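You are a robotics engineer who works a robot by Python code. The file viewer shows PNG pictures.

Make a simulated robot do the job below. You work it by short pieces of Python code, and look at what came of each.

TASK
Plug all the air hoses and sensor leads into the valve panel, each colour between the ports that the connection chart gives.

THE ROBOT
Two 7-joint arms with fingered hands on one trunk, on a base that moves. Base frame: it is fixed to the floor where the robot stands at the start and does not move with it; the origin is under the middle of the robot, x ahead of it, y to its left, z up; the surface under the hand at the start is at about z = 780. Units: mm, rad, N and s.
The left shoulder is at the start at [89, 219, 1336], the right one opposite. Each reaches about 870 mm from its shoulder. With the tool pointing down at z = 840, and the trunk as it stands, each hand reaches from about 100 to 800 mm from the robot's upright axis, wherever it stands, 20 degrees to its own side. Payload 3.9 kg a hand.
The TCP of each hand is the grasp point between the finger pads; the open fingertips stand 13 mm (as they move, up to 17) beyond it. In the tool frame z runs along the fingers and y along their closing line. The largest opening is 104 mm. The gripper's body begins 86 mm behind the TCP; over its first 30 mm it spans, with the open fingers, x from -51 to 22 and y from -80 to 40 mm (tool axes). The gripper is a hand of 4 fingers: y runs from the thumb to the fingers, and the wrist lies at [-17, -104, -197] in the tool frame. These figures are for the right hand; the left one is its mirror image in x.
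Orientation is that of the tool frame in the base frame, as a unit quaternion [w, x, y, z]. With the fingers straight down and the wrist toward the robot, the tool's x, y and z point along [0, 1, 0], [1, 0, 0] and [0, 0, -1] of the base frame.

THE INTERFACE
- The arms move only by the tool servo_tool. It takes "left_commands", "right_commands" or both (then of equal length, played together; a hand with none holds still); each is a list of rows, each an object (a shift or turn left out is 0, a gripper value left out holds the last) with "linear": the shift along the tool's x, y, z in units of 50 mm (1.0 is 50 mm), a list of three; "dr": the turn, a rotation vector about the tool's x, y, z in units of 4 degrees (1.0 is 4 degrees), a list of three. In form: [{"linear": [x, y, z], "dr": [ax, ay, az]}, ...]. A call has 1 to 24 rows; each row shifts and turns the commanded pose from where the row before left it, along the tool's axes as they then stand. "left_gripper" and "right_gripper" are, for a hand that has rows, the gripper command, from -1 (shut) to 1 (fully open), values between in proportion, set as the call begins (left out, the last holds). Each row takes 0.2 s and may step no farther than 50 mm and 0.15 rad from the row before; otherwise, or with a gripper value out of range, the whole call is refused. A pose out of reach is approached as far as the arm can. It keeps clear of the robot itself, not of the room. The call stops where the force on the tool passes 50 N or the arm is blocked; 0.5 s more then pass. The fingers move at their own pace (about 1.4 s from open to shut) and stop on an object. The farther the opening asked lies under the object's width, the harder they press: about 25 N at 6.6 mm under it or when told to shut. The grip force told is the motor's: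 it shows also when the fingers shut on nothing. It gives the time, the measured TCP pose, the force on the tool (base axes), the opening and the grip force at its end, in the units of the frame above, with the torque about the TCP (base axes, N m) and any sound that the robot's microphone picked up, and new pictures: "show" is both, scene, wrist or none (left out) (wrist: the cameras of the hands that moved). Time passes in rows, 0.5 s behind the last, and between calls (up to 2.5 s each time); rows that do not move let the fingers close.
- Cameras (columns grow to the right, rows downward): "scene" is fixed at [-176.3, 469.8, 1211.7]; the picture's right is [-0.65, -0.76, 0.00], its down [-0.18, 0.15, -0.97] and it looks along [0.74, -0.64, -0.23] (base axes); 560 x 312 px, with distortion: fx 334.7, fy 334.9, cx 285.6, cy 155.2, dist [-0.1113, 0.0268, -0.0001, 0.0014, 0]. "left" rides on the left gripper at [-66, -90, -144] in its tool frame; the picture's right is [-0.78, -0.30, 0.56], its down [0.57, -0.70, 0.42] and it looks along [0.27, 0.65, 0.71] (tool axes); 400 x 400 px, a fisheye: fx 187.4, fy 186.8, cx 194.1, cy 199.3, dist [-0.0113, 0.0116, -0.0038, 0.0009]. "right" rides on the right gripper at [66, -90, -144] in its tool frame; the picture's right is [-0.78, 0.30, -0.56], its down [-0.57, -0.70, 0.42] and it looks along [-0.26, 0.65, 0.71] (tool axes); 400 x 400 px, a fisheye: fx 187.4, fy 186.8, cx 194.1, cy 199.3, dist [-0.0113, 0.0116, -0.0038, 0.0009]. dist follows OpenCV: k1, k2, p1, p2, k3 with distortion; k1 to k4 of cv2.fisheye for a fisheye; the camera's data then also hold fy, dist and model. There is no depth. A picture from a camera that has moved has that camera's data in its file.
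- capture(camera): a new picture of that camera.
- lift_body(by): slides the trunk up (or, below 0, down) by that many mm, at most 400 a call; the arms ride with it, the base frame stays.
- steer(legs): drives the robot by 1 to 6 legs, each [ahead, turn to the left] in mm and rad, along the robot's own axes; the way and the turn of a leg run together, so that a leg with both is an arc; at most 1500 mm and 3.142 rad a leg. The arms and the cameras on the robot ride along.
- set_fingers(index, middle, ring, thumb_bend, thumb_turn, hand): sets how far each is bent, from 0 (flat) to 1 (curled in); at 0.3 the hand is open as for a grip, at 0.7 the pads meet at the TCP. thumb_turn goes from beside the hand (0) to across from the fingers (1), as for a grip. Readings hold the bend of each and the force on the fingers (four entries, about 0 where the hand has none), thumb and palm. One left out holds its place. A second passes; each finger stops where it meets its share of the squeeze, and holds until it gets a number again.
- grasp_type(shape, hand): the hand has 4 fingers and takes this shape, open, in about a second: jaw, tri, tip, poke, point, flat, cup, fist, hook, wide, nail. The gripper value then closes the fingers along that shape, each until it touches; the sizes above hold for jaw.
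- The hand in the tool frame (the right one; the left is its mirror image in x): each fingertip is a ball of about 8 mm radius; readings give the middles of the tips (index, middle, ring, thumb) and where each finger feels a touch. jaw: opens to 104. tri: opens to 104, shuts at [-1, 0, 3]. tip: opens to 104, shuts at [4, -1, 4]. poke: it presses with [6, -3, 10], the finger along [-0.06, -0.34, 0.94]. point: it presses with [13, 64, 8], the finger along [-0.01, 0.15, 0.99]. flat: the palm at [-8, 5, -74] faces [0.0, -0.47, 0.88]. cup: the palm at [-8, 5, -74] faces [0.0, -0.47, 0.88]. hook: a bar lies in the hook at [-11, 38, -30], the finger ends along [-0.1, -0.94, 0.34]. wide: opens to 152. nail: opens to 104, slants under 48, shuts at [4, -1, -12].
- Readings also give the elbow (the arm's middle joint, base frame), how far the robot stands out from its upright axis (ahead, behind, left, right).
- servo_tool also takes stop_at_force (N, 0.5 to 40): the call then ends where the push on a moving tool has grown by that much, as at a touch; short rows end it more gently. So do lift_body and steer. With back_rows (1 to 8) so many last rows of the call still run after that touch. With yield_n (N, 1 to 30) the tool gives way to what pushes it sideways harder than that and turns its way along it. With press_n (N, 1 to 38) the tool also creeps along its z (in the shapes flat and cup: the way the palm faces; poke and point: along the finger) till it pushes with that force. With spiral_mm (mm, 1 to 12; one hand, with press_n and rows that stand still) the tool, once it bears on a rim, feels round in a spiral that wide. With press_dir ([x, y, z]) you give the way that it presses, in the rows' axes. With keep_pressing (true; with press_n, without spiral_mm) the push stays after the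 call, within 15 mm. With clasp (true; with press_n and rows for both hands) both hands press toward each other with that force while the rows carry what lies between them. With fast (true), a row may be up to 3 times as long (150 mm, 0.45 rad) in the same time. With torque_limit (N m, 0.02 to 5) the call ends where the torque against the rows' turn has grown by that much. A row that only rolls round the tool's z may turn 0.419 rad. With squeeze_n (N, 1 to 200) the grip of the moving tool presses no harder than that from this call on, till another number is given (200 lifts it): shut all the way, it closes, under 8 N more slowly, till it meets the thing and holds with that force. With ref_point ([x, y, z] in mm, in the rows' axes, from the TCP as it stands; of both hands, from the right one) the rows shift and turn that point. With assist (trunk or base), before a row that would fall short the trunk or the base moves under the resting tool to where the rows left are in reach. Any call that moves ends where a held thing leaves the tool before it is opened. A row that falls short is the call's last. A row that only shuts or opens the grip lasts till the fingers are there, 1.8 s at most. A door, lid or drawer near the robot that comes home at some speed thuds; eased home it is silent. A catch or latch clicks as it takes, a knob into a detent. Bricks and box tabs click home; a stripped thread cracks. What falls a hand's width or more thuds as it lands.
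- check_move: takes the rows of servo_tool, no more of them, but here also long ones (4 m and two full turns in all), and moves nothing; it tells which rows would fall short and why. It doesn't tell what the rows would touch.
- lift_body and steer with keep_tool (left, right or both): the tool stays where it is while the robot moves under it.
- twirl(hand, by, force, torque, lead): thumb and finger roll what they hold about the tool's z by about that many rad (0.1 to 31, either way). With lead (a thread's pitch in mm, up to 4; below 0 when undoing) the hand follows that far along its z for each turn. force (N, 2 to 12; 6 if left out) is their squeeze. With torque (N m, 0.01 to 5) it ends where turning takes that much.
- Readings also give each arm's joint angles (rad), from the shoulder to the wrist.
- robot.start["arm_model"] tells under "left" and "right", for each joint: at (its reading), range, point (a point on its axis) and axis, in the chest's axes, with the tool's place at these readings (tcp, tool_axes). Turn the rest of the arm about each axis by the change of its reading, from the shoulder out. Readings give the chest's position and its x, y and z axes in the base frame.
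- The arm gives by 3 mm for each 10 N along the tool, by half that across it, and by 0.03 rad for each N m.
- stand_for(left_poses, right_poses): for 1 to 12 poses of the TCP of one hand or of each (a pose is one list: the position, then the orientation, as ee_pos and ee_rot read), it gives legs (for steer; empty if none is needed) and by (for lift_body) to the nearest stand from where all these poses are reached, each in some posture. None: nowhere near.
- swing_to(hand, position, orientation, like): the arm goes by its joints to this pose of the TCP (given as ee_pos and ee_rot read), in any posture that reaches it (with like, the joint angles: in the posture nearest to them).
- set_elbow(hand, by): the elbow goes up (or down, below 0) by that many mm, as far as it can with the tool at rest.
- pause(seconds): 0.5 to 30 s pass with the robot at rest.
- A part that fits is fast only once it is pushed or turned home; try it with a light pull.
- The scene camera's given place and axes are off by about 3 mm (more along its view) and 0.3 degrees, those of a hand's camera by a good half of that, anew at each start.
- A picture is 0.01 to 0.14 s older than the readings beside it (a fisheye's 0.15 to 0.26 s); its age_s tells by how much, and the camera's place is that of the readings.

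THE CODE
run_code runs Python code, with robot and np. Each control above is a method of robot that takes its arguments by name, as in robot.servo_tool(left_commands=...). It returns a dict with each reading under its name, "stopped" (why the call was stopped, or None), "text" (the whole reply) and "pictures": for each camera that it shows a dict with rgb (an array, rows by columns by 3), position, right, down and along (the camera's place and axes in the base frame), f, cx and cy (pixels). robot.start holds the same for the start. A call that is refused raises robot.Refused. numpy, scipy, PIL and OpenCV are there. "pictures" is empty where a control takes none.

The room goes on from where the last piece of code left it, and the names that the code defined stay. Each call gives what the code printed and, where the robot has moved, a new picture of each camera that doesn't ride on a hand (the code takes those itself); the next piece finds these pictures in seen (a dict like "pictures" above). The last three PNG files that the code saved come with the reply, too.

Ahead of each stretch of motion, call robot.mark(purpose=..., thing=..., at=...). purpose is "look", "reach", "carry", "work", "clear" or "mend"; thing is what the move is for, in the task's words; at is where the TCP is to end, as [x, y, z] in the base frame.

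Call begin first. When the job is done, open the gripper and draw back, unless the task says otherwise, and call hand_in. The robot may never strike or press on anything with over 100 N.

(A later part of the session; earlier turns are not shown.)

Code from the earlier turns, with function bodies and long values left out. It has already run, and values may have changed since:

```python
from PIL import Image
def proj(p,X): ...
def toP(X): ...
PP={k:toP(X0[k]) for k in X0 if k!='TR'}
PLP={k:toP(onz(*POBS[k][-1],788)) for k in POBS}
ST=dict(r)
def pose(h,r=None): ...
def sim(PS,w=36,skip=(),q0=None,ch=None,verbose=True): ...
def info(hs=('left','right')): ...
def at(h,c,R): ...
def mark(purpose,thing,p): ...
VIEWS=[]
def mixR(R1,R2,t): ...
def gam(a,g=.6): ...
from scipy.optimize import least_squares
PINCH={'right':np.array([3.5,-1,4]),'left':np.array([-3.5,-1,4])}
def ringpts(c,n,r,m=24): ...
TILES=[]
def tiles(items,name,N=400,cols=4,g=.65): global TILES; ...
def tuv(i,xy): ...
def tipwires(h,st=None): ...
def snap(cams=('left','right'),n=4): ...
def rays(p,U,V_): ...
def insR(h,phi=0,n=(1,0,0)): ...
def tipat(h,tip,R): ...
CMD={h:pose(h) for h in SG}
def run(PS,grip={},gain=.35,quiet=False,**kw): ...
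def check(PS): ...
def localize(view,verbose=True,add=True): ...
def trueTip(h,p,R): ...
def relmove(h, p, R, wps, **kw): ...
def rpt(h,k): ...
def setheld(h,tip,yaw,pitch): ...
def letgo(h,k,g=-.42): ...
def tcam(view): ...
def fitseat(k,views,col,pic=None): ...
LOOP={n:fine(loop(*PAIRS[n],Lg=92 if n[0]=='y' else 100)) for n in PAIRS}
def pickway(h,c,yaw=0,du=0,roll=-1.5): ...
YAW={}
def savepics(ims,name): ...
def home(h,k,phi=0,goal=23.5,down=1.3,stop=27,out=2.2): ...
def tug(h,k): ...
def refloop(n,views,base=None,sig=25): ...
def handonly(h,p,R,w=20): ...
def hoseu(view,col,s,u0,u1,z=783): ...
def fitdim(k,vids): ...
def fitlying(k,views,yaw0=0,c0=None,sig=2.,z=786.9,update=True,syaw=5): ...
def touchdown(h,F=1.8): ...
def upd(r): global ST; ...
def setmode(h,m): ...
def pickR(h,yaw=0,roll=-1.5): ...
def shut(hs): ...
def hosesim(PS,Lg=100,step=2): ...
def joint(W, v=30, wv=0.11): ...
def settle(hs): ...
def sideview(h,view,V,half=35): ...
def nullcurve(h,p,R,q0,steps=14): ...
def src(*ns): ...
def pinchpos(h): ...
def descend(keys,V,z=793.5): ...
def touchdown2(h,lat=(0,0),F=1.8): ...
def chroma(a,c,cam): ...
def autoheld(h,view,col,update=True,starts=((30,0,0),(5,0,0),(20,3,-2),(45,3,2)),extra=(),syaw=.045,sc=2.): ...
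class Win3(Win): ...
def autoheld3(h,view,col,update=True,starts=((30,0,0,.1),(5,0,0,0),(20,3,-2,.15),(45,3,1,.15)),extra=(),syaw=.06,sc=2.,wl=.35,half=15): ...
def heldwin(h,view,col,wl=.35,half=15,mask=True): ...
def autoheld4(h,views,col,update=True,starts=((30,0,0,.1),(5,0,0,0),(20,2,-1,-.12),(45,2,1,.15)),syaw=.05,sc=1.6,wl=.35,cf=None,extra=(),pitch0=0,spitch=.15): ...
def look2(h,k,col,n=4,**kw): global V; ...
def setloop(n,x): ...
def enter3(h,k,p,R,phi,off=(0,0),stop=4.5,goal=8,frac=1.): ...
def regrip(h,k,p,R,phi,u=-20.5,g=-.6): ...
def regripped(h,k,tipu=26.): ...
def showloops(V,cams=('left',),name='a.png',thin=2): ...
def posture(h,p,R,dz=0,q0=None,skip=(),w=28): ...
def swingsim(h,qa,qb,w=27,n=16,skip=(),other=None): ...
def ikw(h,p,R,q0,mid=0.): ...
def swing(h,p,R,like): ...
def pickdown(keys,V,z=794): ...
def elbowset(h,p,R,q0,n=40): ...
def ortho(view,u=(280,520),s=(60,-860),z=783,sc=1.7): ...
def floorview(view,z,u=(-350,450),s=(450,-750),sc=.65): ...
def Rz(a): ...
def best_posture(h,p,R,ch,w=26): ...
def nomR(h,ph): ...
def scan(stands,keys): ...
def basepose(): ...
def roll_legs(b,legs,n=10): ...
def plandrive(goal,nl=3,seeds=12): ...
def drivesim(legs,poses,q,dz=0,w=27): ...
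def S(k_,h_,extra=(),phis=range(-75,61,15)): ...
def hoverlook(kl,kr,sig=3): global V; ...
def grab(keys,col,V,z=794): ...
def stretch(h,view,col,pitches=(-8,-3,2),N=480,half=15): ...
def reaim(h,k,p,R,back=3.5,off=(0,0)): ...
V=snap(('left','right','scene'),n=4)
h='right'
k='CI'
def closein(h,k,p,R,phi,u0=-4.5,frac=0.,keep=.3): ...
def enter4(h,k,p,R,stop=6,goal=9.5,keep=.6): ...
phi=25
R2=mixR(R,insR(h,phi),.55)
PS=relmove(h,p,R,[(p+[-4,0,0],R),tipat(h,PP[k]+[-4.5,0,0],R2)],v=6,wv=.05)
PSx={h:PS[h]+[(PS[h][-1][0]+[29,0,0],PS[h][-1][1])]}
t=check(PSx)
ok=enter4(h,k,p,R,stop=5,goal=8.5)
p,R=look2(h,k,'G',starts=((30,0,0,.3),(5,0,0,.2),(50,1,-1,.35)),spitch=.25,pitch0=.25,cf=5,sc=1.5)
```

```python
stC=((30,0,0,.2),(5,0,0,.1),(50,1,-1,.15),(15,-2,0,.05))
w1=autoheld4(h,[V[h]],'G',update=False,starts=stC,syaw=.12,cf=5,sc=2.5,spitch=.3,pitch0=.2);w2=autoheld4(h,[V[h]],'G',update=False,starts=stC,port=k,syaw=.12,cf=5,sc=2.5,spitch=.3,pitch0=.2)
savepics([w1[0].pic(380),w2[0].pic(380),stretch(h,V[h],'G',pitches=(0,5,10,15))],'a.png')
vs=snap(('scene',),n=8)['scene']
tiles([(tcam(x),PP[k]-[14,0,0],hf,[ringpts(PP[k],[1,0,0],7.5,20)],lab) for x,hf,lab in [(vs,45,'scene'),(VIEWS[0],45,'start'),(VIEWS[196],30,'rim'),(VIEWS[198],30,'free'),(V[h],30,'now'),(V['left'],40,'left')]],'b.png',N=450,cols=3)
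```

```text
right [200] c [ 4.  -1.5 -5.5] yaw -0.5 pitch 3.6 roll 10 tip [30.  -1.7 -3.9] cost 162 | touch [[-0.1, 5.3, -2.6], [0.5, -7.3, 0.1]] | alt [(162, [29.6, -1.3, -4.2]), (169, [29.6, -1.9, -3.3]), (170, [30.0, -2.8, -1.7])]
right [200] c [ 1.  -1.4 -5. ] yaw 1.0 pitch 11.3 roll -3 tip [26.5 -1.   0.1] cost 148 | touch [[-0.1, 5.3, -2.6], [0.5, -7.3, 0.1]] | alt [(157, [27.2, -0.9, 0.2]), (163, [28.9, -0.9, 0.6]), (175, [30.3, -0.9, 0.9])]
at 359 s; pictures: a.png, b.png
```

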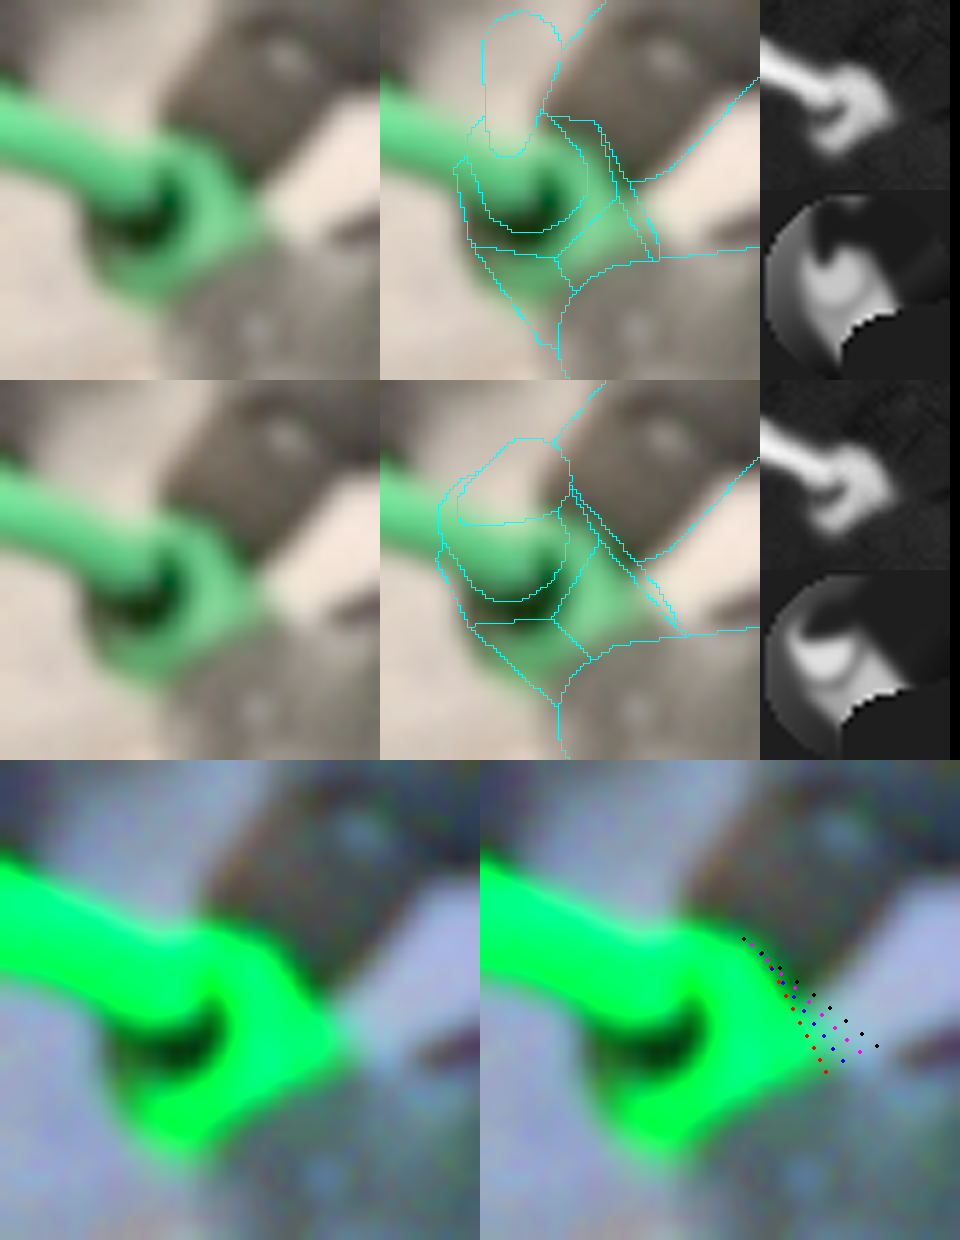

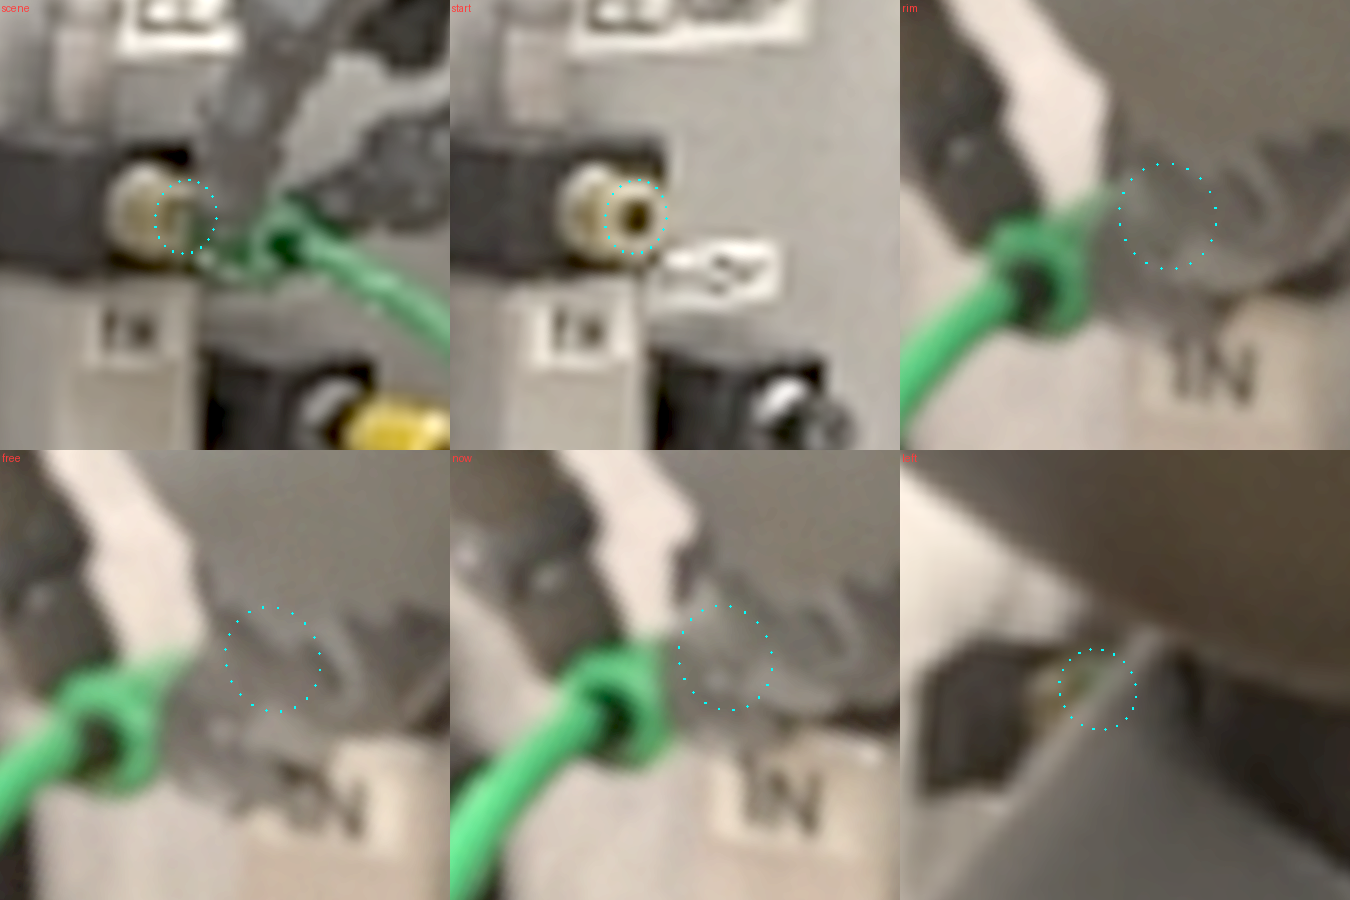

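```python
def tri2(items):
    A_=np.zeros((3,3));b_=np.zeros(3)
    for i,xy in items:
        cam=TILES[i][0];uv=tuv(i,xy);d=rays(cam,np.array([[uv[0]]]) if np.ndim(uv)==1 else uv[:,:1],np.array([[uv[1]]]) if np.ndim(uv)==1 else uv[:,1:])[0];d/=np.linalg.norm(d);P_=np.eye(3)-np.outer(d,d);A_+=P_;b_+=P_@cam['position']
    return np.linalg.solve(A_,b_)
print(tuv(0,(287,248)))
print('boot',(tri2([(0,(287,248)),(4,(608,715))])-PP[k]).round(1),'hex centre',(tri2([(0,(280,243)),(4,(612,708))])-PP[k]).round(1),'port',(tri2([(1,(636,215)),(4,(725,658))])-PP[k]).round(1))
```

```text
[180.12140328 129.89250203]
boot [-24.7   3.6  -1.8] hex centre [-22.9   4.1  -1.2] port [11.8  6.1  0.5]
at 359 s; pictures: none, as the robot has not moved
```

```python
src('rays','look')
print(proj(TILES[4][0],PP[k]),tuv(4,(725,658)),proj(TILES[1][0],PP[k]),tuv(1,(636,215)))
```

```text
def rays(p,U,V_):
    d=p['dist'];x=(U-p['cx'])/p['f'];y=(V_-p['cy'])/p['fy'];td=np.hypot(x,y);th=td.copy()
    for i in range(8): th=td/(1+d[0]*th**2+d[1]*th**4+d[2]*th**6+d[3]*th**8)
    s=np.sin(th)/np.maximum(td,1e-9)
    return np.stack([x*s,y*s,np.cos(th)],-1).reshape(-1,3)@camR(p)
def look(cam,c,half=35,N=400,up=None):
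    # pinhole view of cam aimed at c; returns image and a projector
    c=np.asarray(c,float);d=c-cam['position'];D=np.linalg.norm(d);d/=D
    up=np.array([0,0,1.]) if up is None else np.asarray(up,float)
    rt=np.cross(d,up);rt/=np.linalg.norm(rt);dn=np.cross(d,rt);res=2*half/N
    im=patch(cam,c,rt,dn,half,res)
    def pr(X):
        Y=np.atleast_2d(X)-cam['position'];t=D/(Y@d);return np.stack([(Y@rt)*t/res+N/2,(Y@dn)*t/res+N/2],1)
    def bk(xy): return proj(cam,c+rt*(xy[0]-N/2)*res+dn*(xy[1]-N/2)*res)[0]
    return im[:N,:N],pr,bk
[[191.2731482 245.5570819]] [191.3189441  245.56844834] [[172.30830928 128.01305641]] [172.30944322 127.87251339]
at 359 s; pictures: none, as the robot has not moved
```

```python
def tri2(items,X0):
    return least_squares(lambda X:np.concatenate([proj(TILES[i][0],X)[0]-tuv(i,xy) for i,xy in items]),np.array(X0,float),x_scale=1).x
for lab,it in [('boot',[(0,(287,248)),(4,(608,715))]),('hex centre',[(0,(280,243)),(4,(612,708))]),('port',[(1,(636,215)),(4,(725,658))])]: print(lab,(tri2(it,PP[k]-[30,0,0])-PP[k]).round(1))
```

```text
boot [-33.   -1.6  -1.6]
hex centre [-31.4  -1.1  -1.1]
port [-0.  -0.1  0.1]
at 359 s; pictures: none, as the robot has not moved
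```

```python
setheld(h,[33,-.5,1],1,11)
ok=home(h,k,phi,down=1.0,out=1.0);print('snap',ok)
if ok: print('held',tug(h,k))
```

```text
right tip-port (reading) [10.8  2.8  0.8] n [ 1.     0.024 -0.01 ] F [-18.9  -6.2   4.1] T [-0.05  0.14 -0.04] gf 24.7 ff [21.1, 0.0, 0.0, 0.1, 27.8, 0.0] touch [[7.1, 2.1, 5.3], None, None, [3.1, -7.9, 3.6]]
snap False
at 361 s; pictures: scene
```

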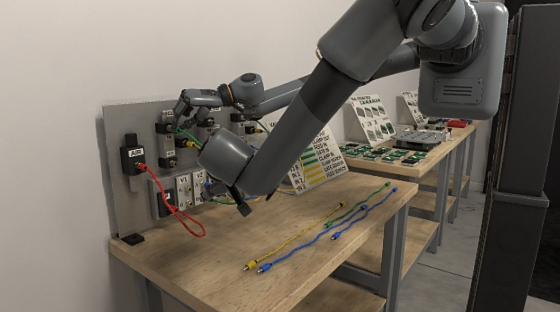

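```python
v=snap((h,),n=3)[h];p,R=localize(v)
mark('mend','green air hose plug at CLAMP IN: grip anew on its axis',at(h,PP[k]+[-20,0,0],R)[0])
F=toP(ST[h+'_force']);pc,Rc=CMD[h]
run({h:[(pc+F*np.array([.5,.25,.2])*a,Rc) for a in (.5,1)]},gain=0,quiet=True);rpt(h,k)
v=snap((h,),n=3)[h];p,R=localize(v);print((p+R@PINCH[h]-PP[k]).round(1))
v,p,R=regrip(h,k,p,R,phi,u=-20)
savepics(fitseat(k,[v],'G'),'a.png')
```

```text
loc v202 [ 0.72  1.21  0.56 -0.07 -0.01  0.06] {'CO': [-0.6, -1.5], 'FI': [-1.8, -1.0], 'V1A': [-0.6, -1.3]} rms 0.4
right tip-port (reading) [10.7  0.7 -1.2] n [ 1.     0.018 -0.01 ] F [-5.1  2.   2.3] T [ 0.01  0.04 -0.05] gf 24.9 ff [22.0, 0.1, 0.1, 0.1, 17.4, 0.0] touch [[6.7, 4.2, 4.9], None, None, [0.5, -7.1, 3.8]]
loc v203 [ 2.18  1.09  1.6  -0.18 -0.05  0.08] {'CO': [0.8, -3.8], 'FI': [-2.3, -2.8], 'V1A': [0.4, -4.6]} rms 0.6
[-19.6  -0.    6. ]
shift [-2.4  0.8 -5.9]
right pinch [ 692.4  -30.2 1074.2] F [ 0.3 -1.2 -0.2] w 21.0 gf 0.0 tips [8.0, 16.1, 3.8] [-0.3, -19.0, 2.7] ff [0.1, 0.1, 0.1, 0.0, 0.0, 0.1] q [ 1.42 -0.03 -1.58  0.63 -0.35 -0.16  1.57]
loc v204 [ 1.23  0.7   2.34 -0.13 -0.06  0.05] {'CO': [0.5, -3.7], 'FI': [-1.3, -3.1], 'FO': [-0.9, -3.8], 'V1A': [0.3, -4.3]} rms 0.3
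pinch-port [-19.5  -3.3  -1.1]
CI front face past port face -2.8 +-1.1 yaw 0.4 pitch 3.0 roll 39 [0.7 0.5] cost 132
at 364 s; pictures: scene, a.png
```

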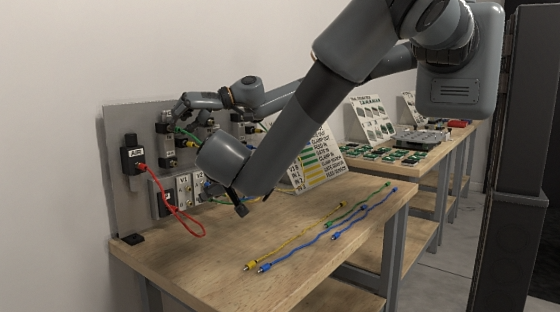

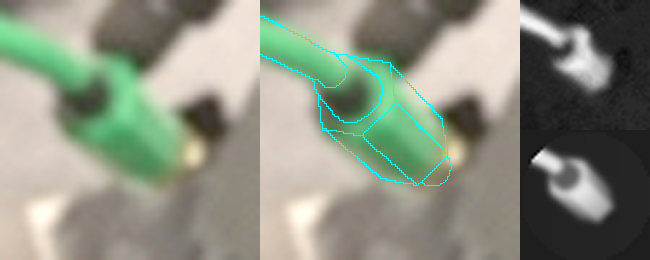

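```python
pc,Rc=CMD[h];run({h:[(pc+[.8,2.6,.6],Rc)]},gain=0,quiet=True)
ok=regripped(h,k,27)
if ok:
    mark('work','green air hose plug into CLAMP IN',at(h,PP[k]+[-14,0,0],R)[0])
    ok=home(h,k,phi,down=.8,out=-1.0,goal=25);print('snap',ok)
    if ok: print('held',tug(h,k))
```

```text
right pinch [ 692.3  -26.2 1075.1] F [0.4 2.2 0.2] w 10.5 gf 15.1 tips [8.8, 11.6, 4.7] [-0.5, -12.9, 1.9] ff [10.9, 0.0, 0.0, 0.1, 10.8, 0.0] q [ 1.41 -0.05 -1.57  0.61 -0.36 -0.16  1.57]
right touch [[4.8, 7.0, 2.7], None, None, [-0.2, -6.8, 0.4]]
right tip-port (reading) [ 6.2 -0.  -2.6] n [ 1. -0. -0.] F [0.4 2.2 0.2] T [ 0.02  0.03 -0.01] gf 15.1 ff [10.9, 0.0, 0.0, 0.1, 10.8, 0.0] touch [[4.8, 7.0, 2.7], None, None, [-0.2, -6.8, 0.4]]
touch rel port [[-20.6, 6.7, 2.1], [-20.6, -7.8, -1.5]]
>> heard: snap
right tip-port (reading) [14.8  4.1 -2.1] n [ 1.     0.012 -0.005] F [-22.8  -8.2   0.3] T [-0.04  0.07 -0.12] gf 24.7 ff [20.3, 0.0, 0.0, 0.0, 28.5, 0.1] touch [[5.1, 3.6, 1.2], None, None, [1.3, -9.8, 1.2]]
snap True
right tip-port (reading) [11.7  0.1 -3.8] n [ 1.    -0.008  0.001] F [2.2 4.2 0.1] T [ 0.05  0.02 -0.04] gf 24.2 ff [20.3, 0.0, 0.1, 0.0, 21.2, 0.0] touch [[4.8, 4.8, 0.8], None, None, [-1.3, -8.0, 1.1]]
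held True
at 370 s; pictures: scene
```

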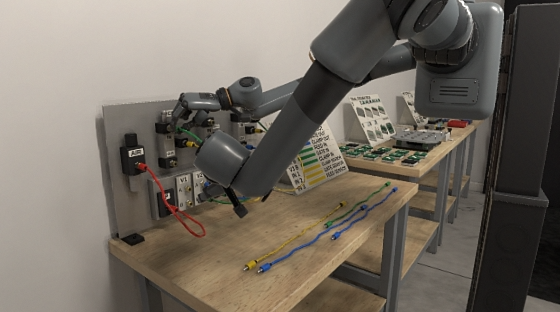

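```python
mark('clear','green air hose plug at CLAMP IN',pose(h)[0])
letgo(h,k,g=-.5);DONE=['y0','yC','gG','bG','r','gC']
V=snap(('left','right','scene'),n=4);localize(V['left']);localize(V['right'])
ims=fitseat(k,[V['right']],'G');savepics(ims,'b.png')
Image.fromarray(np.hstack([np.array(Image.fromarray(gam(V[c]['rgb'].astype(float),.8)).resize((800,800),Image.LANCZOS)) for c in ('left','right')])).save('c.png')
vs=[V['left'],V['right'],V['scene']]
for n_ in ('yC','bG'): refloop(n_,vs,base=LOOP[n_],sig=15)
refloop('gC',vs,sig=40);refloop('gG',vs,base=LOOP['gG'],sig=12)
showloops(V,('right',),'a.png')
```

```text
open 23.2
loc v205 [0. 0. 0. 0. 0. 0.] {} rms 0.0
loc v206 [ 2.06 -0.24  1.4  -0.2  -0.05  0.03] {'CO': [2.3, -3.6], 'FI': [-0.6, -2.4], 'V1A': [1.6, -4.2]} rms 0.5
CI front face past port face -1.3 +-1.0 yaw 3.6 pitch -0.2 roll 11 [0.5 0.5] cost 162
yC [ 10.   8. -12. -14.  -7.  -3.  -5.   5. -15.] [[682, -74, 1027], [629, -77, 988], [600, -88, 924], [605, -116, 881], [619, -158, 854], [620, -207, 831], [617, -249, 828], [636, -274, 854], [682, -282, 874]]
bG [ 1. 10. -3. -7. -6. -5.  6.  2. -2.] [[682, -128, 891], [632, -125, 886], [584, -128, 879], [536, -155, 880], [519, -204, 903], [552, -254, 941], [600, -290, 967], [638, -311, 974], [682, -317, 978]]
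gC [  9. -19. -49. -19.  13. -45. -16.   1.  -8.] [[682, -26, 1078], [623, -27, 1033], [581, -33, 951], [575, -52, 894], [586, -85, 872], [589, -125, 862], [597, -161, 849], [630, -182, 843], [682, -189, 845]]
gG [  9.  24. -28.   8.   6.   3.  -2.  -6.   6.] [[682, -128, 845], [633, -138, 844], [602, -161, 848], [588, -190, 857], [578, -225, 878], [571, -263, 921], [584, -295, 984], [625, -312, 1046], [682, -317, 1078]]
at 372 s; pictures: scene, b.png, c.png, a.png
```

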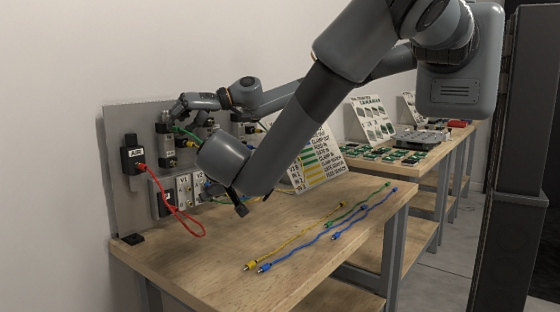

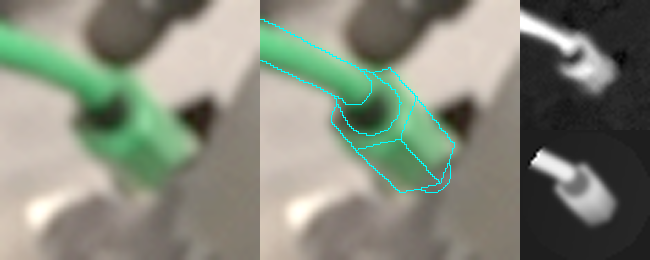

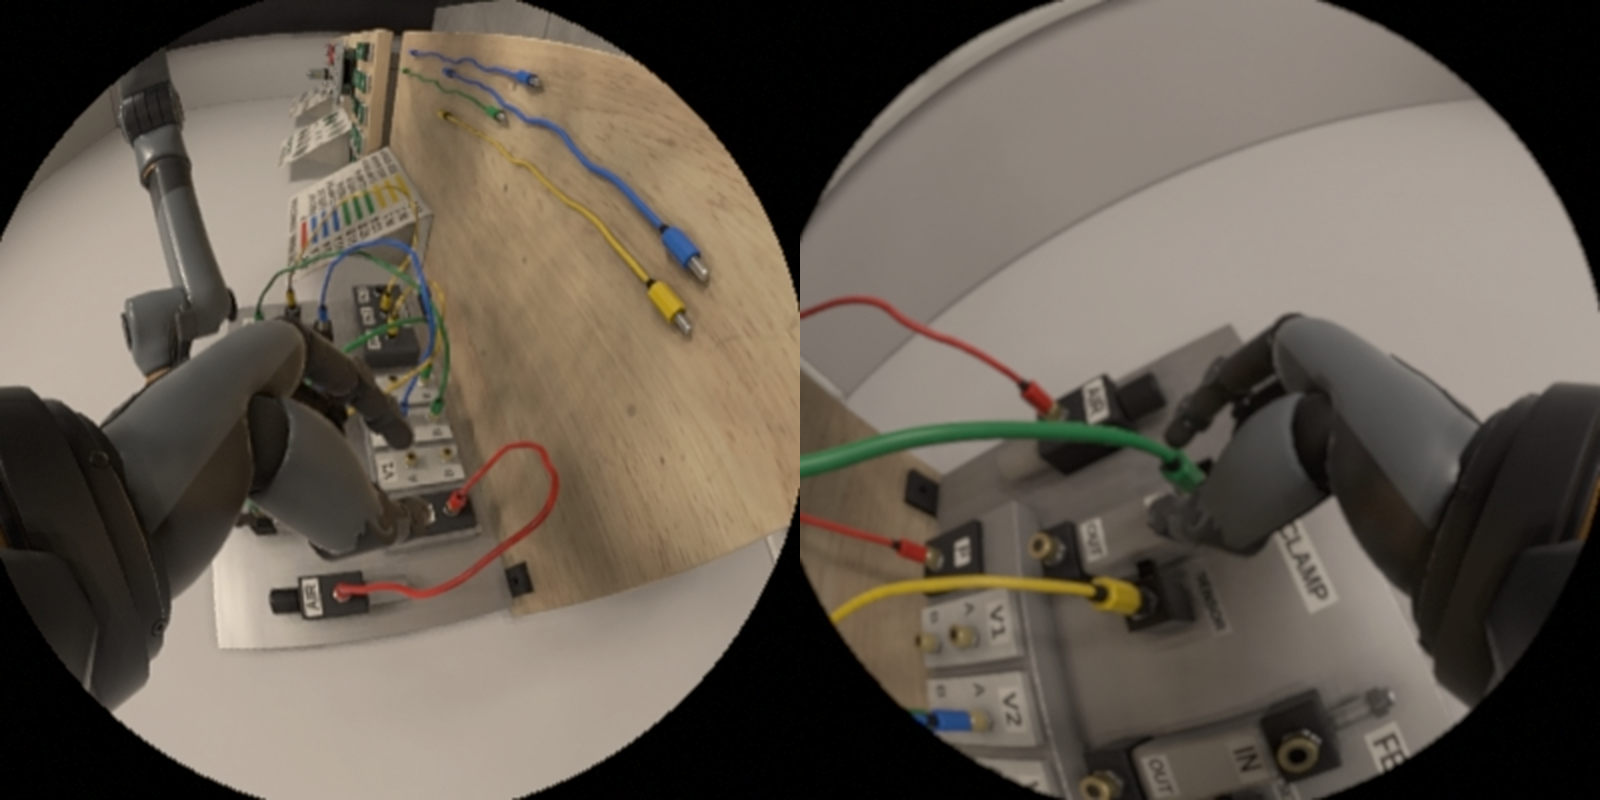

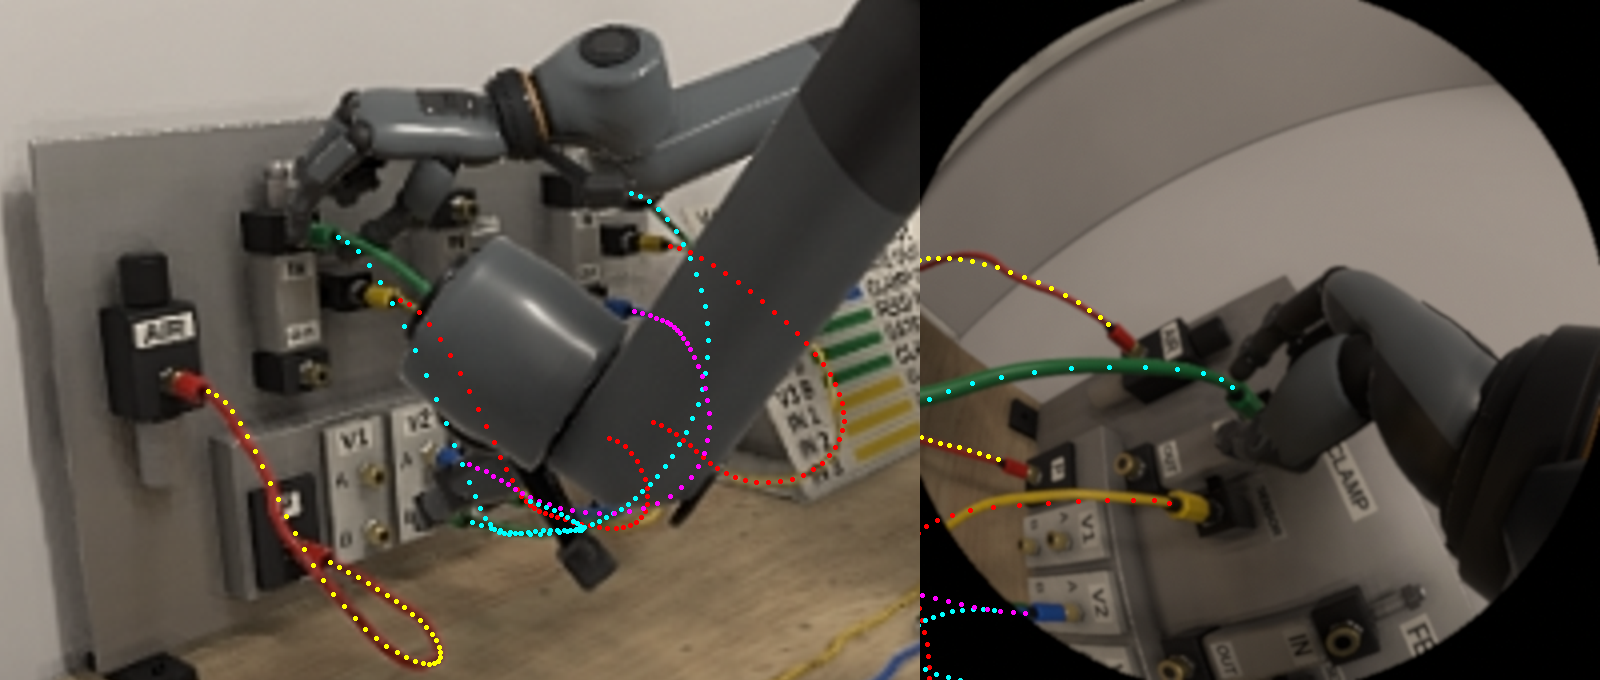

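```python
setloop('gC',[0,-35,25,0,-15,10,0,0,0]);print(LOOP['gC'][::11].round().tolist())
PLP['G3L']=np.array([374.5,-304,786.5]);YAW['G3L']=0.;YAW['G3R']=-1.
Rl0,Rr0=CMD['left'][1],CMD['right'][1];g=pinchpos('right')
hl=at('left',[380,-345,822],pickR('left',0));hr=pickway('right',PLP['G3R'],YAW['G3R'])[0]
Wl=[at('left',[478,40,955],Rl0),at('left',[455,-50,925],mixR(Rl0,hl[1],.25)),at('left',[425,-200,875],mixR(Rl0,hl[1],.62)),at('left',[392,-315,840],mixR(Rl0,hl[1],.93)),hl]
Wr=[at('right',g+[-24,-10,20],Rr0),at('right',[585,-230,1100],mixR(Rr0,hr[1],.08)),at('right',[530,-520,1010],mixR(Rr0,hr[1],.42)),at('right',[430,-735,880],mixR(Rr0,hr[1],.86)),hr]
PS=joint({'left':Wl,'right':Wr},v=44,wv=.12);q=sim(PS,w=24);t=check(PS)
```

```text
[[682.0, -26.0, 1078.0], [632.0, -37.0, 1061.0], [598.0, -61.0, 1031.0], [575.0, -84.0, 990.0], [562.0, -101.0, 938.0], [564.0, -121.0, 886.0], [587.0, -149.0, 852.0], [629.0, -177.0, 842.0], [682.0, -189.0, 845.0]]
left n 22 ikerr 0 margin (np.float64(0.13), 9, 4) q [ 0.01  0.08 -1.09  1.75  2.06  1.85 -2.5 ] [('chest', (13.2, 21, 58)), ('table', (31.0, 21, 10)), ('~bG', (60.2, 10, 0)), ('~r', (76.2, 0, 10))]
right n 22 ikerr 0 margin (np.float64(0.06), 14, 4) q [ 0.94  1.09 -2.37  2.16  0.09 -1.9   2.16] [('CI', (4.3, 0, 10)), ('~gC', (10.2, 0, 10)), ('Ccyl', (33.4, 0, 35)), ('table', (34.0, 21, 10))]
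arm-arm (16, 21)
check: every row is in reach
at 372 s; pictures: scene
```

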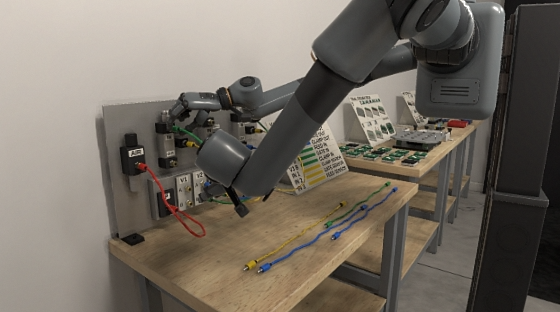

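```python
hr=at('right',[376,-797,828],hr[1])
Wr=[at('right',g+[-24,-10,20],Rr0),at('right',[590,-235,1095],mixR(Rr0,hr[1],.08)),at('right',[540,-540,995],mixR(Rr0,hr[1],.45)),at('right',[430,-760,875],mixR(Rr0,hr[1],.88)),hr]
PS=joint({'left':Wl,'right':Wr},v=44,wv=.12);q=sim(PS,w=24);t=check(PS)
if 'every row' in t:
    mark('reach','both plugs of the last green air hose',hl[0])
    r=run(PS,grip={'left':-.57,'right':-.53});info()
    old=PLP['G3L'].copy();hoverlook('G3L','G3R')
    print('yellow u',[hoseu(V['left'],'y',s_,395,430) for s_ in (-305,-325,-345)],'green',[hoseu(V['left'],'g',s_,362,392) for s_ in (-340,-350)]);print('blue u',[(s_,hoseu(V['left'],'b',s_,338,372)) for s_ in (-290,-305,-320,-335,-350,-370)])
    print(np.round(tipwires('left'),1))
```

```text
left n 23 ikerr 0 margin (np.float64(0.13), 10, 4) q [ 0.01  0.08 -1.09  1.75  2.06  1.85 -2.5 ] [('chest', (13.2, 22, 58)), ('table', (31.0, 22, 10)), ('~bG', (59.6, 11, 0)), ('~r', (76.1, 0, 10))]
right n 23 ikerr 0 margin (np.float64(0.07), 18, 3) q [ 0.96  1.17 -2.41  2.16  0.03 -1.84  2.16] [('CI', (4.1, 0, 10)), ('~gC', (10.0, 0, 10)), ('Ccyl', (33.0, 0, 35)), ('table', (37.0, 22, 10))]
arm-arm (44, 22)
check: every row is in reach
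left end err [-2.3  0.9 -0.3] [ 0.18  0.08 -0.29]
right end err [ 3.1 -4.   1. ] [ 0.06 -0.19  0.22]
left pinch [ 377.6 -344.   821.7] F [ 0.1 -0.3 -0.6] w 22.6 gf 0.1 tips [-8.1, 18.3, 4.2] [0.6, -19.7, 2.9] ff [0.0, 0.1, 0.0, 0.0, 0.1, 0.0] q [-0.    0.08 -1.09  1.75  2.04  1.84 -2.5 ]
right pinch [ 379.1 -801.   829. ] F [0.8 0.1 0.6] w 22.8 gf 0.1 tips [7.1, 19.4, 5.5] [0.0, -21.1, 3.7] ff [0.1, 0.0, 0.1, 0.0, 0.0, 0.0] q [ 0.67  1.29 -2.1   2.14 -0.15 -1.82  1.97]
G3L [ 375.6 -305.9  786.1] moved [ 1.1 -1.9 -0.8] yaw 0.2 cost 216
G3R [ 371.2 -778.2  786.1] moved [-3.9  0.8 -0.8] yaw -3.1 cost 92
yellow u [408.9, 410.2, 410.9] green [377.9, 377.0]
blue u [(-290, 361.7), (-305, 361.4), (-320, 356.3), (-335, 352.6), (-350, 350.4), (-370, 350.2)]
[[ 397.4 -343.6  821.5]
 [ 358.4 -344.4  822.5]]
at 377 s; pictures: scene, a.png, b.png
```

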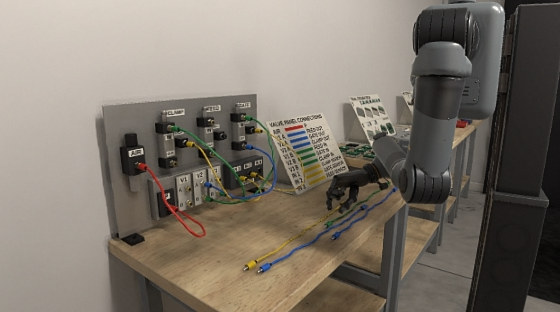

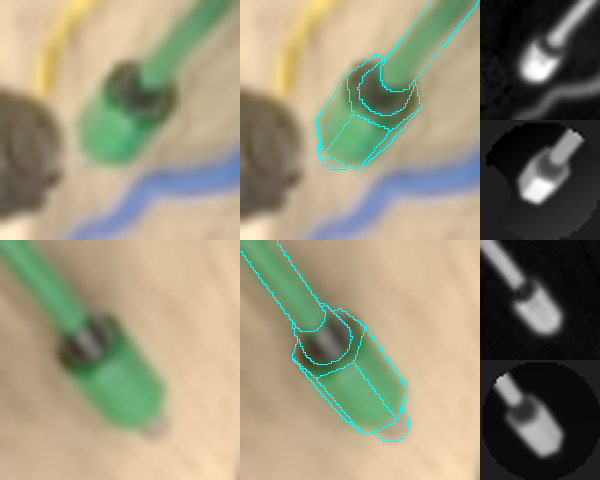

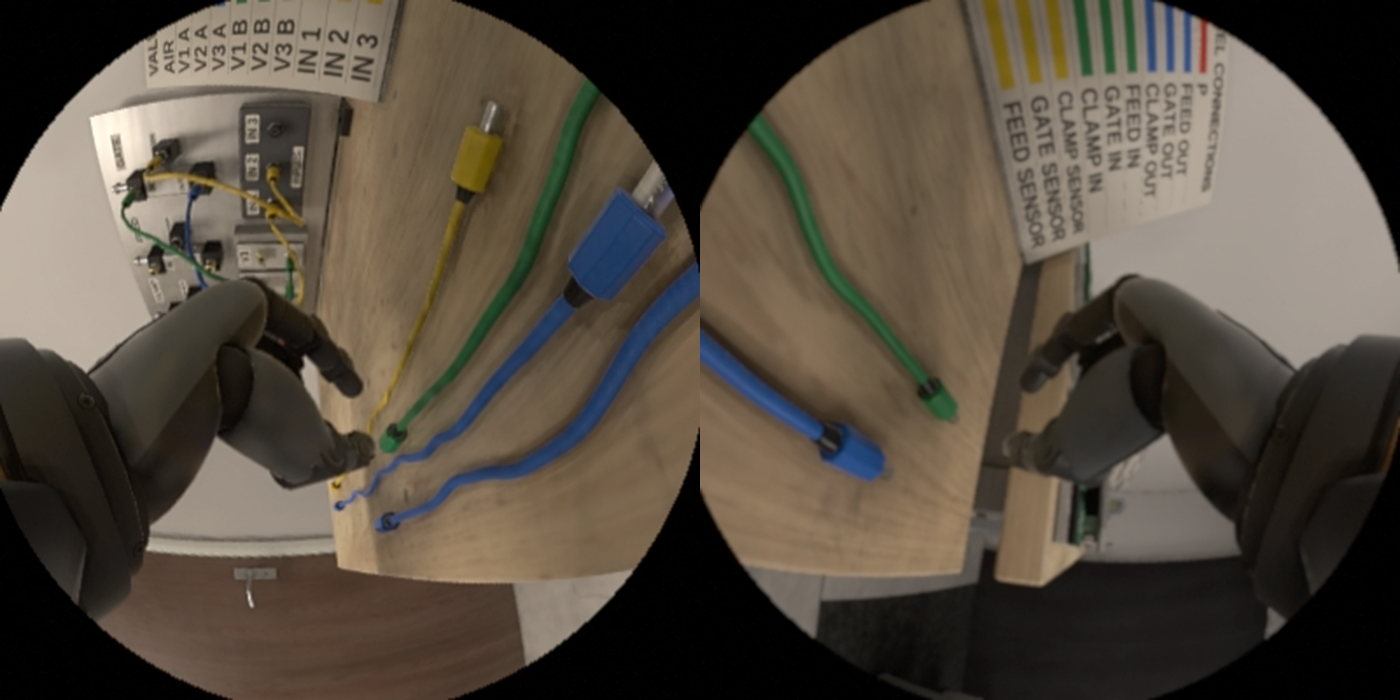

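```python
h='left';p,R=pose(h);tg=at(h,[381.5,-345,794.5],R);e=(pose(h)[0]-CMD[h][0])*.5
PS=relmove(h,p,R,[(tg[0]+e,tg[1])],v=12);run(PS,gain=0);info([h]);p,R=pose(h)
touchdown2(h,(np.array([381.5,-345])-(p+R@PINCH[h])[:2])*.7)
tw=np.array(tipwires(h))
if tw[:,2].max()<792:
    p,R=pose(h);c=p+R@PINCH[h];pc,Rc=CMD[h]
    pts=[(377,-338),(374.5,-330),(374,-321),(374.5,-313),(375,-307.5)]
    PL=[(pc+[u_-c[0],s_-c[1],.8],Rc) for u_,s_ in pts]
    Pd=descend(['G3R'],V,794.5)['right'];n=max(len(Pd),len(PL));PL+=[PL[-1]]*(n-len(PL));Pd+=[Pd[-1]]*(n-len(Pd))
    r=run({'left':PL,'right':Pd},gain=0);info();print(np.round(tipwires('left'),1))
    V=snap(('left','right'),n=3)
    pics=[fitlying('G3L',[V['left']],0,sig=2,update=False),fitlying('G3R',[V['right']],YAW['G3R'],sig=2,update=False)];savepics(pics,'a.png')
    tiles([(tcam(V['left']),PLP['G3L']+[-8,-8,0],45,[],'left')],'b.png',N=600)
    print('blue u',[(s_,hoseu(V['left'],'b',s_,332,368)) for s_ in (-320,-335,-350,-370)])
```

```text
left end err [-0.9  1.7 -1.2] [ 0.19 -0.02 -0.22]
left pinch [ 381.3 -343.6  793.4] F [-0.1 -0.4 -0.2] w 22.6 gf 0.1 tips [-8.1, 18.3, 4.2] [0.6, -19.7, 2.9] ff [0.0, 0.0, 0.1, 0.0, 0.0, 0.0] q [ 0.    0.06 -1.08  1.65  2.05  1.78 -2.43]
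>> stopped in row 5 (left hand): the force on the tool changed by as much as was asked; the commanded pose now lies on the row's line, as far along as the tool got
left pinch [ 382.1 -345.   789.4] F [-0.3  0.8  1.5] w 24.5 gf 0.0 tips [-8.1, 18.3, 4.2] [0.6, -19.7, 2.9] ff [0.0, 0.0, 0.0, 0.0, 0.9, 0.0] q [ 0.    0.05 -1.08  1.63  2.05  1.78 -2.42]
[[401.8, -344.6, 789.2], [362.8, -345.4, 790.2]]
left end err [-0.1  0.2 -1.3] [-0.1   0.11 -0.06]
right end err [ 0.8 -3.7  2.5] [ 0.11 -0.34  0.36]
left pinch [ 374.8 -307.3  788.9] F [-0.2 -0.8  0.5] w 25.3 gf 0.0 tips [-8.1, 18.3, 4.2] [-0.7, -20.2, 2.1] ff [0.0, 0.0, 0.0, 0.0, 0.3, 0.0] q [-0.04  0.16 -1.05  1.74  2.07  1.75 -2.44]
right pinch [ 370.1 -776.8  796.3] F [-0.1 -0.3  0.3] w 22.8 gf 0.1 tips [7.1, 19.4, 5.5] [0.0, -21.1, 3.7] ff [0.1, 0.1, 0.0, 0.0, 0.1, 0.0] q [ 0.61  1.13 -2.04  2.03 -0.08 -1.88  2.  ]
[[ 394.6 -306.9  788.7]
 [ 355.4 -309.1  789.2]]
G3L [ 376.1 -306.4  786.4] moved [ 0.5 -0.4 -0.5] yaw -0.4 cost 170
G3R [ 371.5 -781.   786.5] moved [ 0.3 -2.9 -0.4] yaw -3.1 cost 92
blue u [(-320, 342.5), (-335, 340.4), (-350, 340.8), (-370, 339.4)]
at 381 s; pictures: scene, a.png, b.png
```

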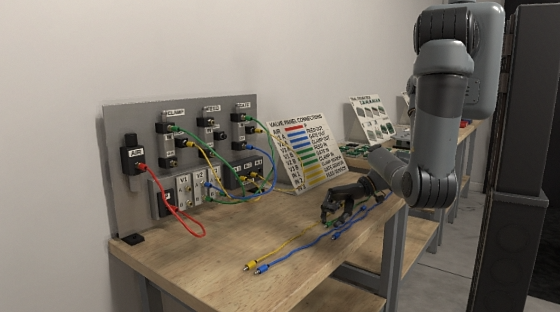

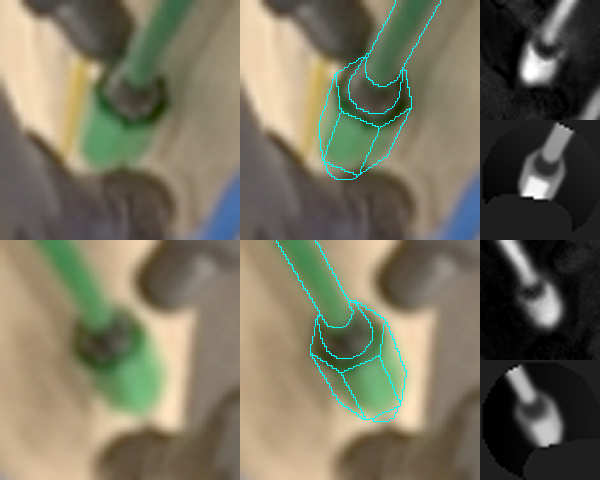

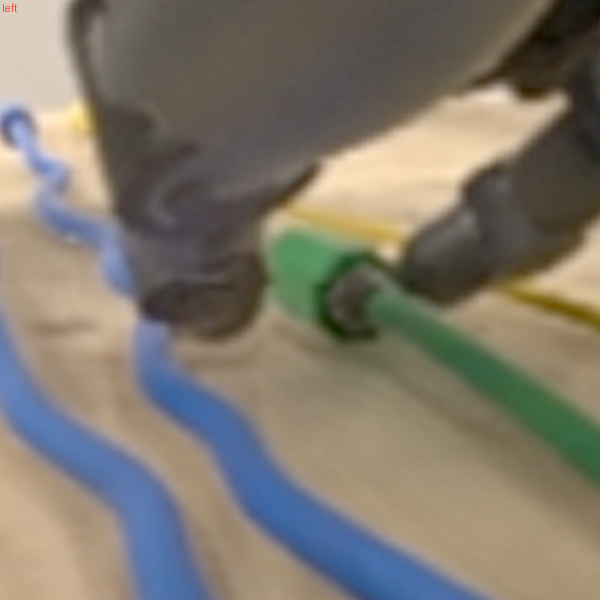

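```python
touchdown2('right',(1,0));hs=['left','right']
if max(min(t[2] for t in tipwires(hh)) for hh in hs)<791.3:
    shut(hs);ok=settle(hs);print(ok)
    V=snap(('left','right','scene'),n=4);ws=[autoheld4(hh,[V[hh]],'G',sc=3,cf=3)[0] for hh in hs];savepics([w.pic(300) for w in ws],'b.png')
    vs=[V['scene'],V['left'],VIEWS[205],VIEWS[206]]
    refloop('gC',vs,base=LOOP['gC'],sig=25)
    for n_ in ('yC','bG','gG'): refloop(n_,vs[:3],base=LOOP[n_],sig=15)
    Vx=dict(V);Vx['left']=VIEWS[205];showloops(Vx,('left',),'a.png')
```

```text
>> stopped in row 6 (right hand): the force on the tool changed by as much as was asked; the commanded pose now lies on the row's line, as far along as the tool got
right pinch [ 372.3 -774.7  791.1] F [-1.  -0.4  1.1] w 24.9 gf 0.1 tips [8.3, 19.3, 4.2] [-0.3, -20.2, 2.7] ff [0.0, 0.0, 0.1, 0.0, 1.4, 0.0] q [ 0.6   1.12 -2.04  2.   -0.07 -1.87  2.  ]
[[393.0, -776.3, 791.0], [352.7, -772.8, 791.6]]
left pinch [ 375.  -307.7  789.3] F [-0.2 -0.6  0.6] w 9.3 gf 25.1 tips [-8.2, 11.1, 3.7] [4.9, -9.1, 1.0] ff [24.6, 0.0, 0.0, 0.0, 24.4, 0.1] q [-0.04  0.16 -1.05  1.74  2.07  1.75 -2.44]
right pinch [ 372.2 -774.9  791.3] F [0.6 0.7 1.3] w 11.4 gf 10.7 tips [8.2, 10.9, 4.0] [-2.2, -13.2, 1.8] ff [11.2, 0.0, 0.1, 0.0, 9.8, 0.0] q [ 0.6   1.12 -2.04  2.   -0.07 -1.87  2.  ]
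left touch [[-4.4, 8.4, 3.2], None, None, [2.2, -4.8, 2.0]]
right touch [[7.1, 7.3, 4.9], None, None, [0.7, -7.2, 2.8]]
left pinch [ 374.2 -308.7  793.5] F [-0.4 -0.3 -0.2] w 9.4 gf 25.2 tips [-8.4, 12.0, 3.5] [1.6, -10.7, 2.4] ff [27.3, 0.0, 0.1, 0.0, 27.2, 0.0] q [-0.04  0.17 -1.05  1.76  2.07  1.75 -2.44]
right pinch [ 370.7 -774.8  792.4] F [ 0.2 -0.1 -0.5] w 12.1 gf 11.3 tips [8.0, 12.3, 4.5] [-1.5, -13.1, 1.9] ff [10.2, 0.0, 0.1, 0.0, 10.1, 0.0] q [ 0.6   1.13 -2.03  2.01 -0.08 -1.87  2.  ]
left touch [[-6.2, 8.2, 2.4], None, None, [-0.3, -6.3, 1.1]]
right touch [[6.3, 6.6, 2.6], None, None, [1.6, -6.3, 2.2]]
True
left [212] c [ 4.5 -1.7 -1.3] yaw -3.0 pitch 3.9 roll 50 tip [30.4 -3.   0.4] cost 121 | touch [[-1.1, -9.5, 1.0], [-0.4, 6.1, 3.3]] | alt [(122, [30.0, -2.9, 0.6]), (122, [30.2, -2.9, 0.6]), (128, [30.5, -2.3, -1.0])]
right [213] c [ 1.9  0.6 -2.3] yaw 2.9 pitch 0.3 roll 5 tip [27.9  1.9 -2.2] cost 101 | touch [[-1.2, 7.9, 0.4], [-0.4, -5.7, 1.7]] | alt [(102, [28.5, 1.2, -2.0]), (103, [28.3, 0.9, -1.4]), (106, [28.9, 1.3, -2.4])]
gC [ 38. -72. -18. -28.  21. -13. -27.  15.   2.] [[682, -26, 1078], [621, -36, 1056], [584, -74, 1013], [599, -137, 966], [627, -188, 919], [624, -202, 879], [612, -193, 853], [633, -188, 844], [682, -189, 845]]
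yC [ 13. -20. -13.  15. -15. -16.  -7.  -0.   0.] [[682, -74, 1027], [633, -84, 982], [614, -109, 907], [628, -142, 860], [639, -178, 842], [624, -215, 831], [610, -249, 833], [632, -273, 856], [682, -282, 874]]
bG [ 10. -31.  -3.  -4.  -6.  -4.  -1.  10.  -4.] [[682, -128, 891], [632, -128, 883], [585, -142, 873], [541, -189, 877], [530, -246, 904], [563, -281, 942], [608, -296, 966], [640, -310, 974], [682, -317, 978]]
gG [  8. -24.  -7.   9. -14.   4.   7. -11. -10.] [[682, -128, 845], [639, -149, 841], [616, -187, 842], [598, -216, 857], [579, -238, 881], [570, -271, 916], [585, -302, 973], [627, -315, 1041], [682, -317, 1078]]
at 386 s; pictures: scene, b.png, a.png
```

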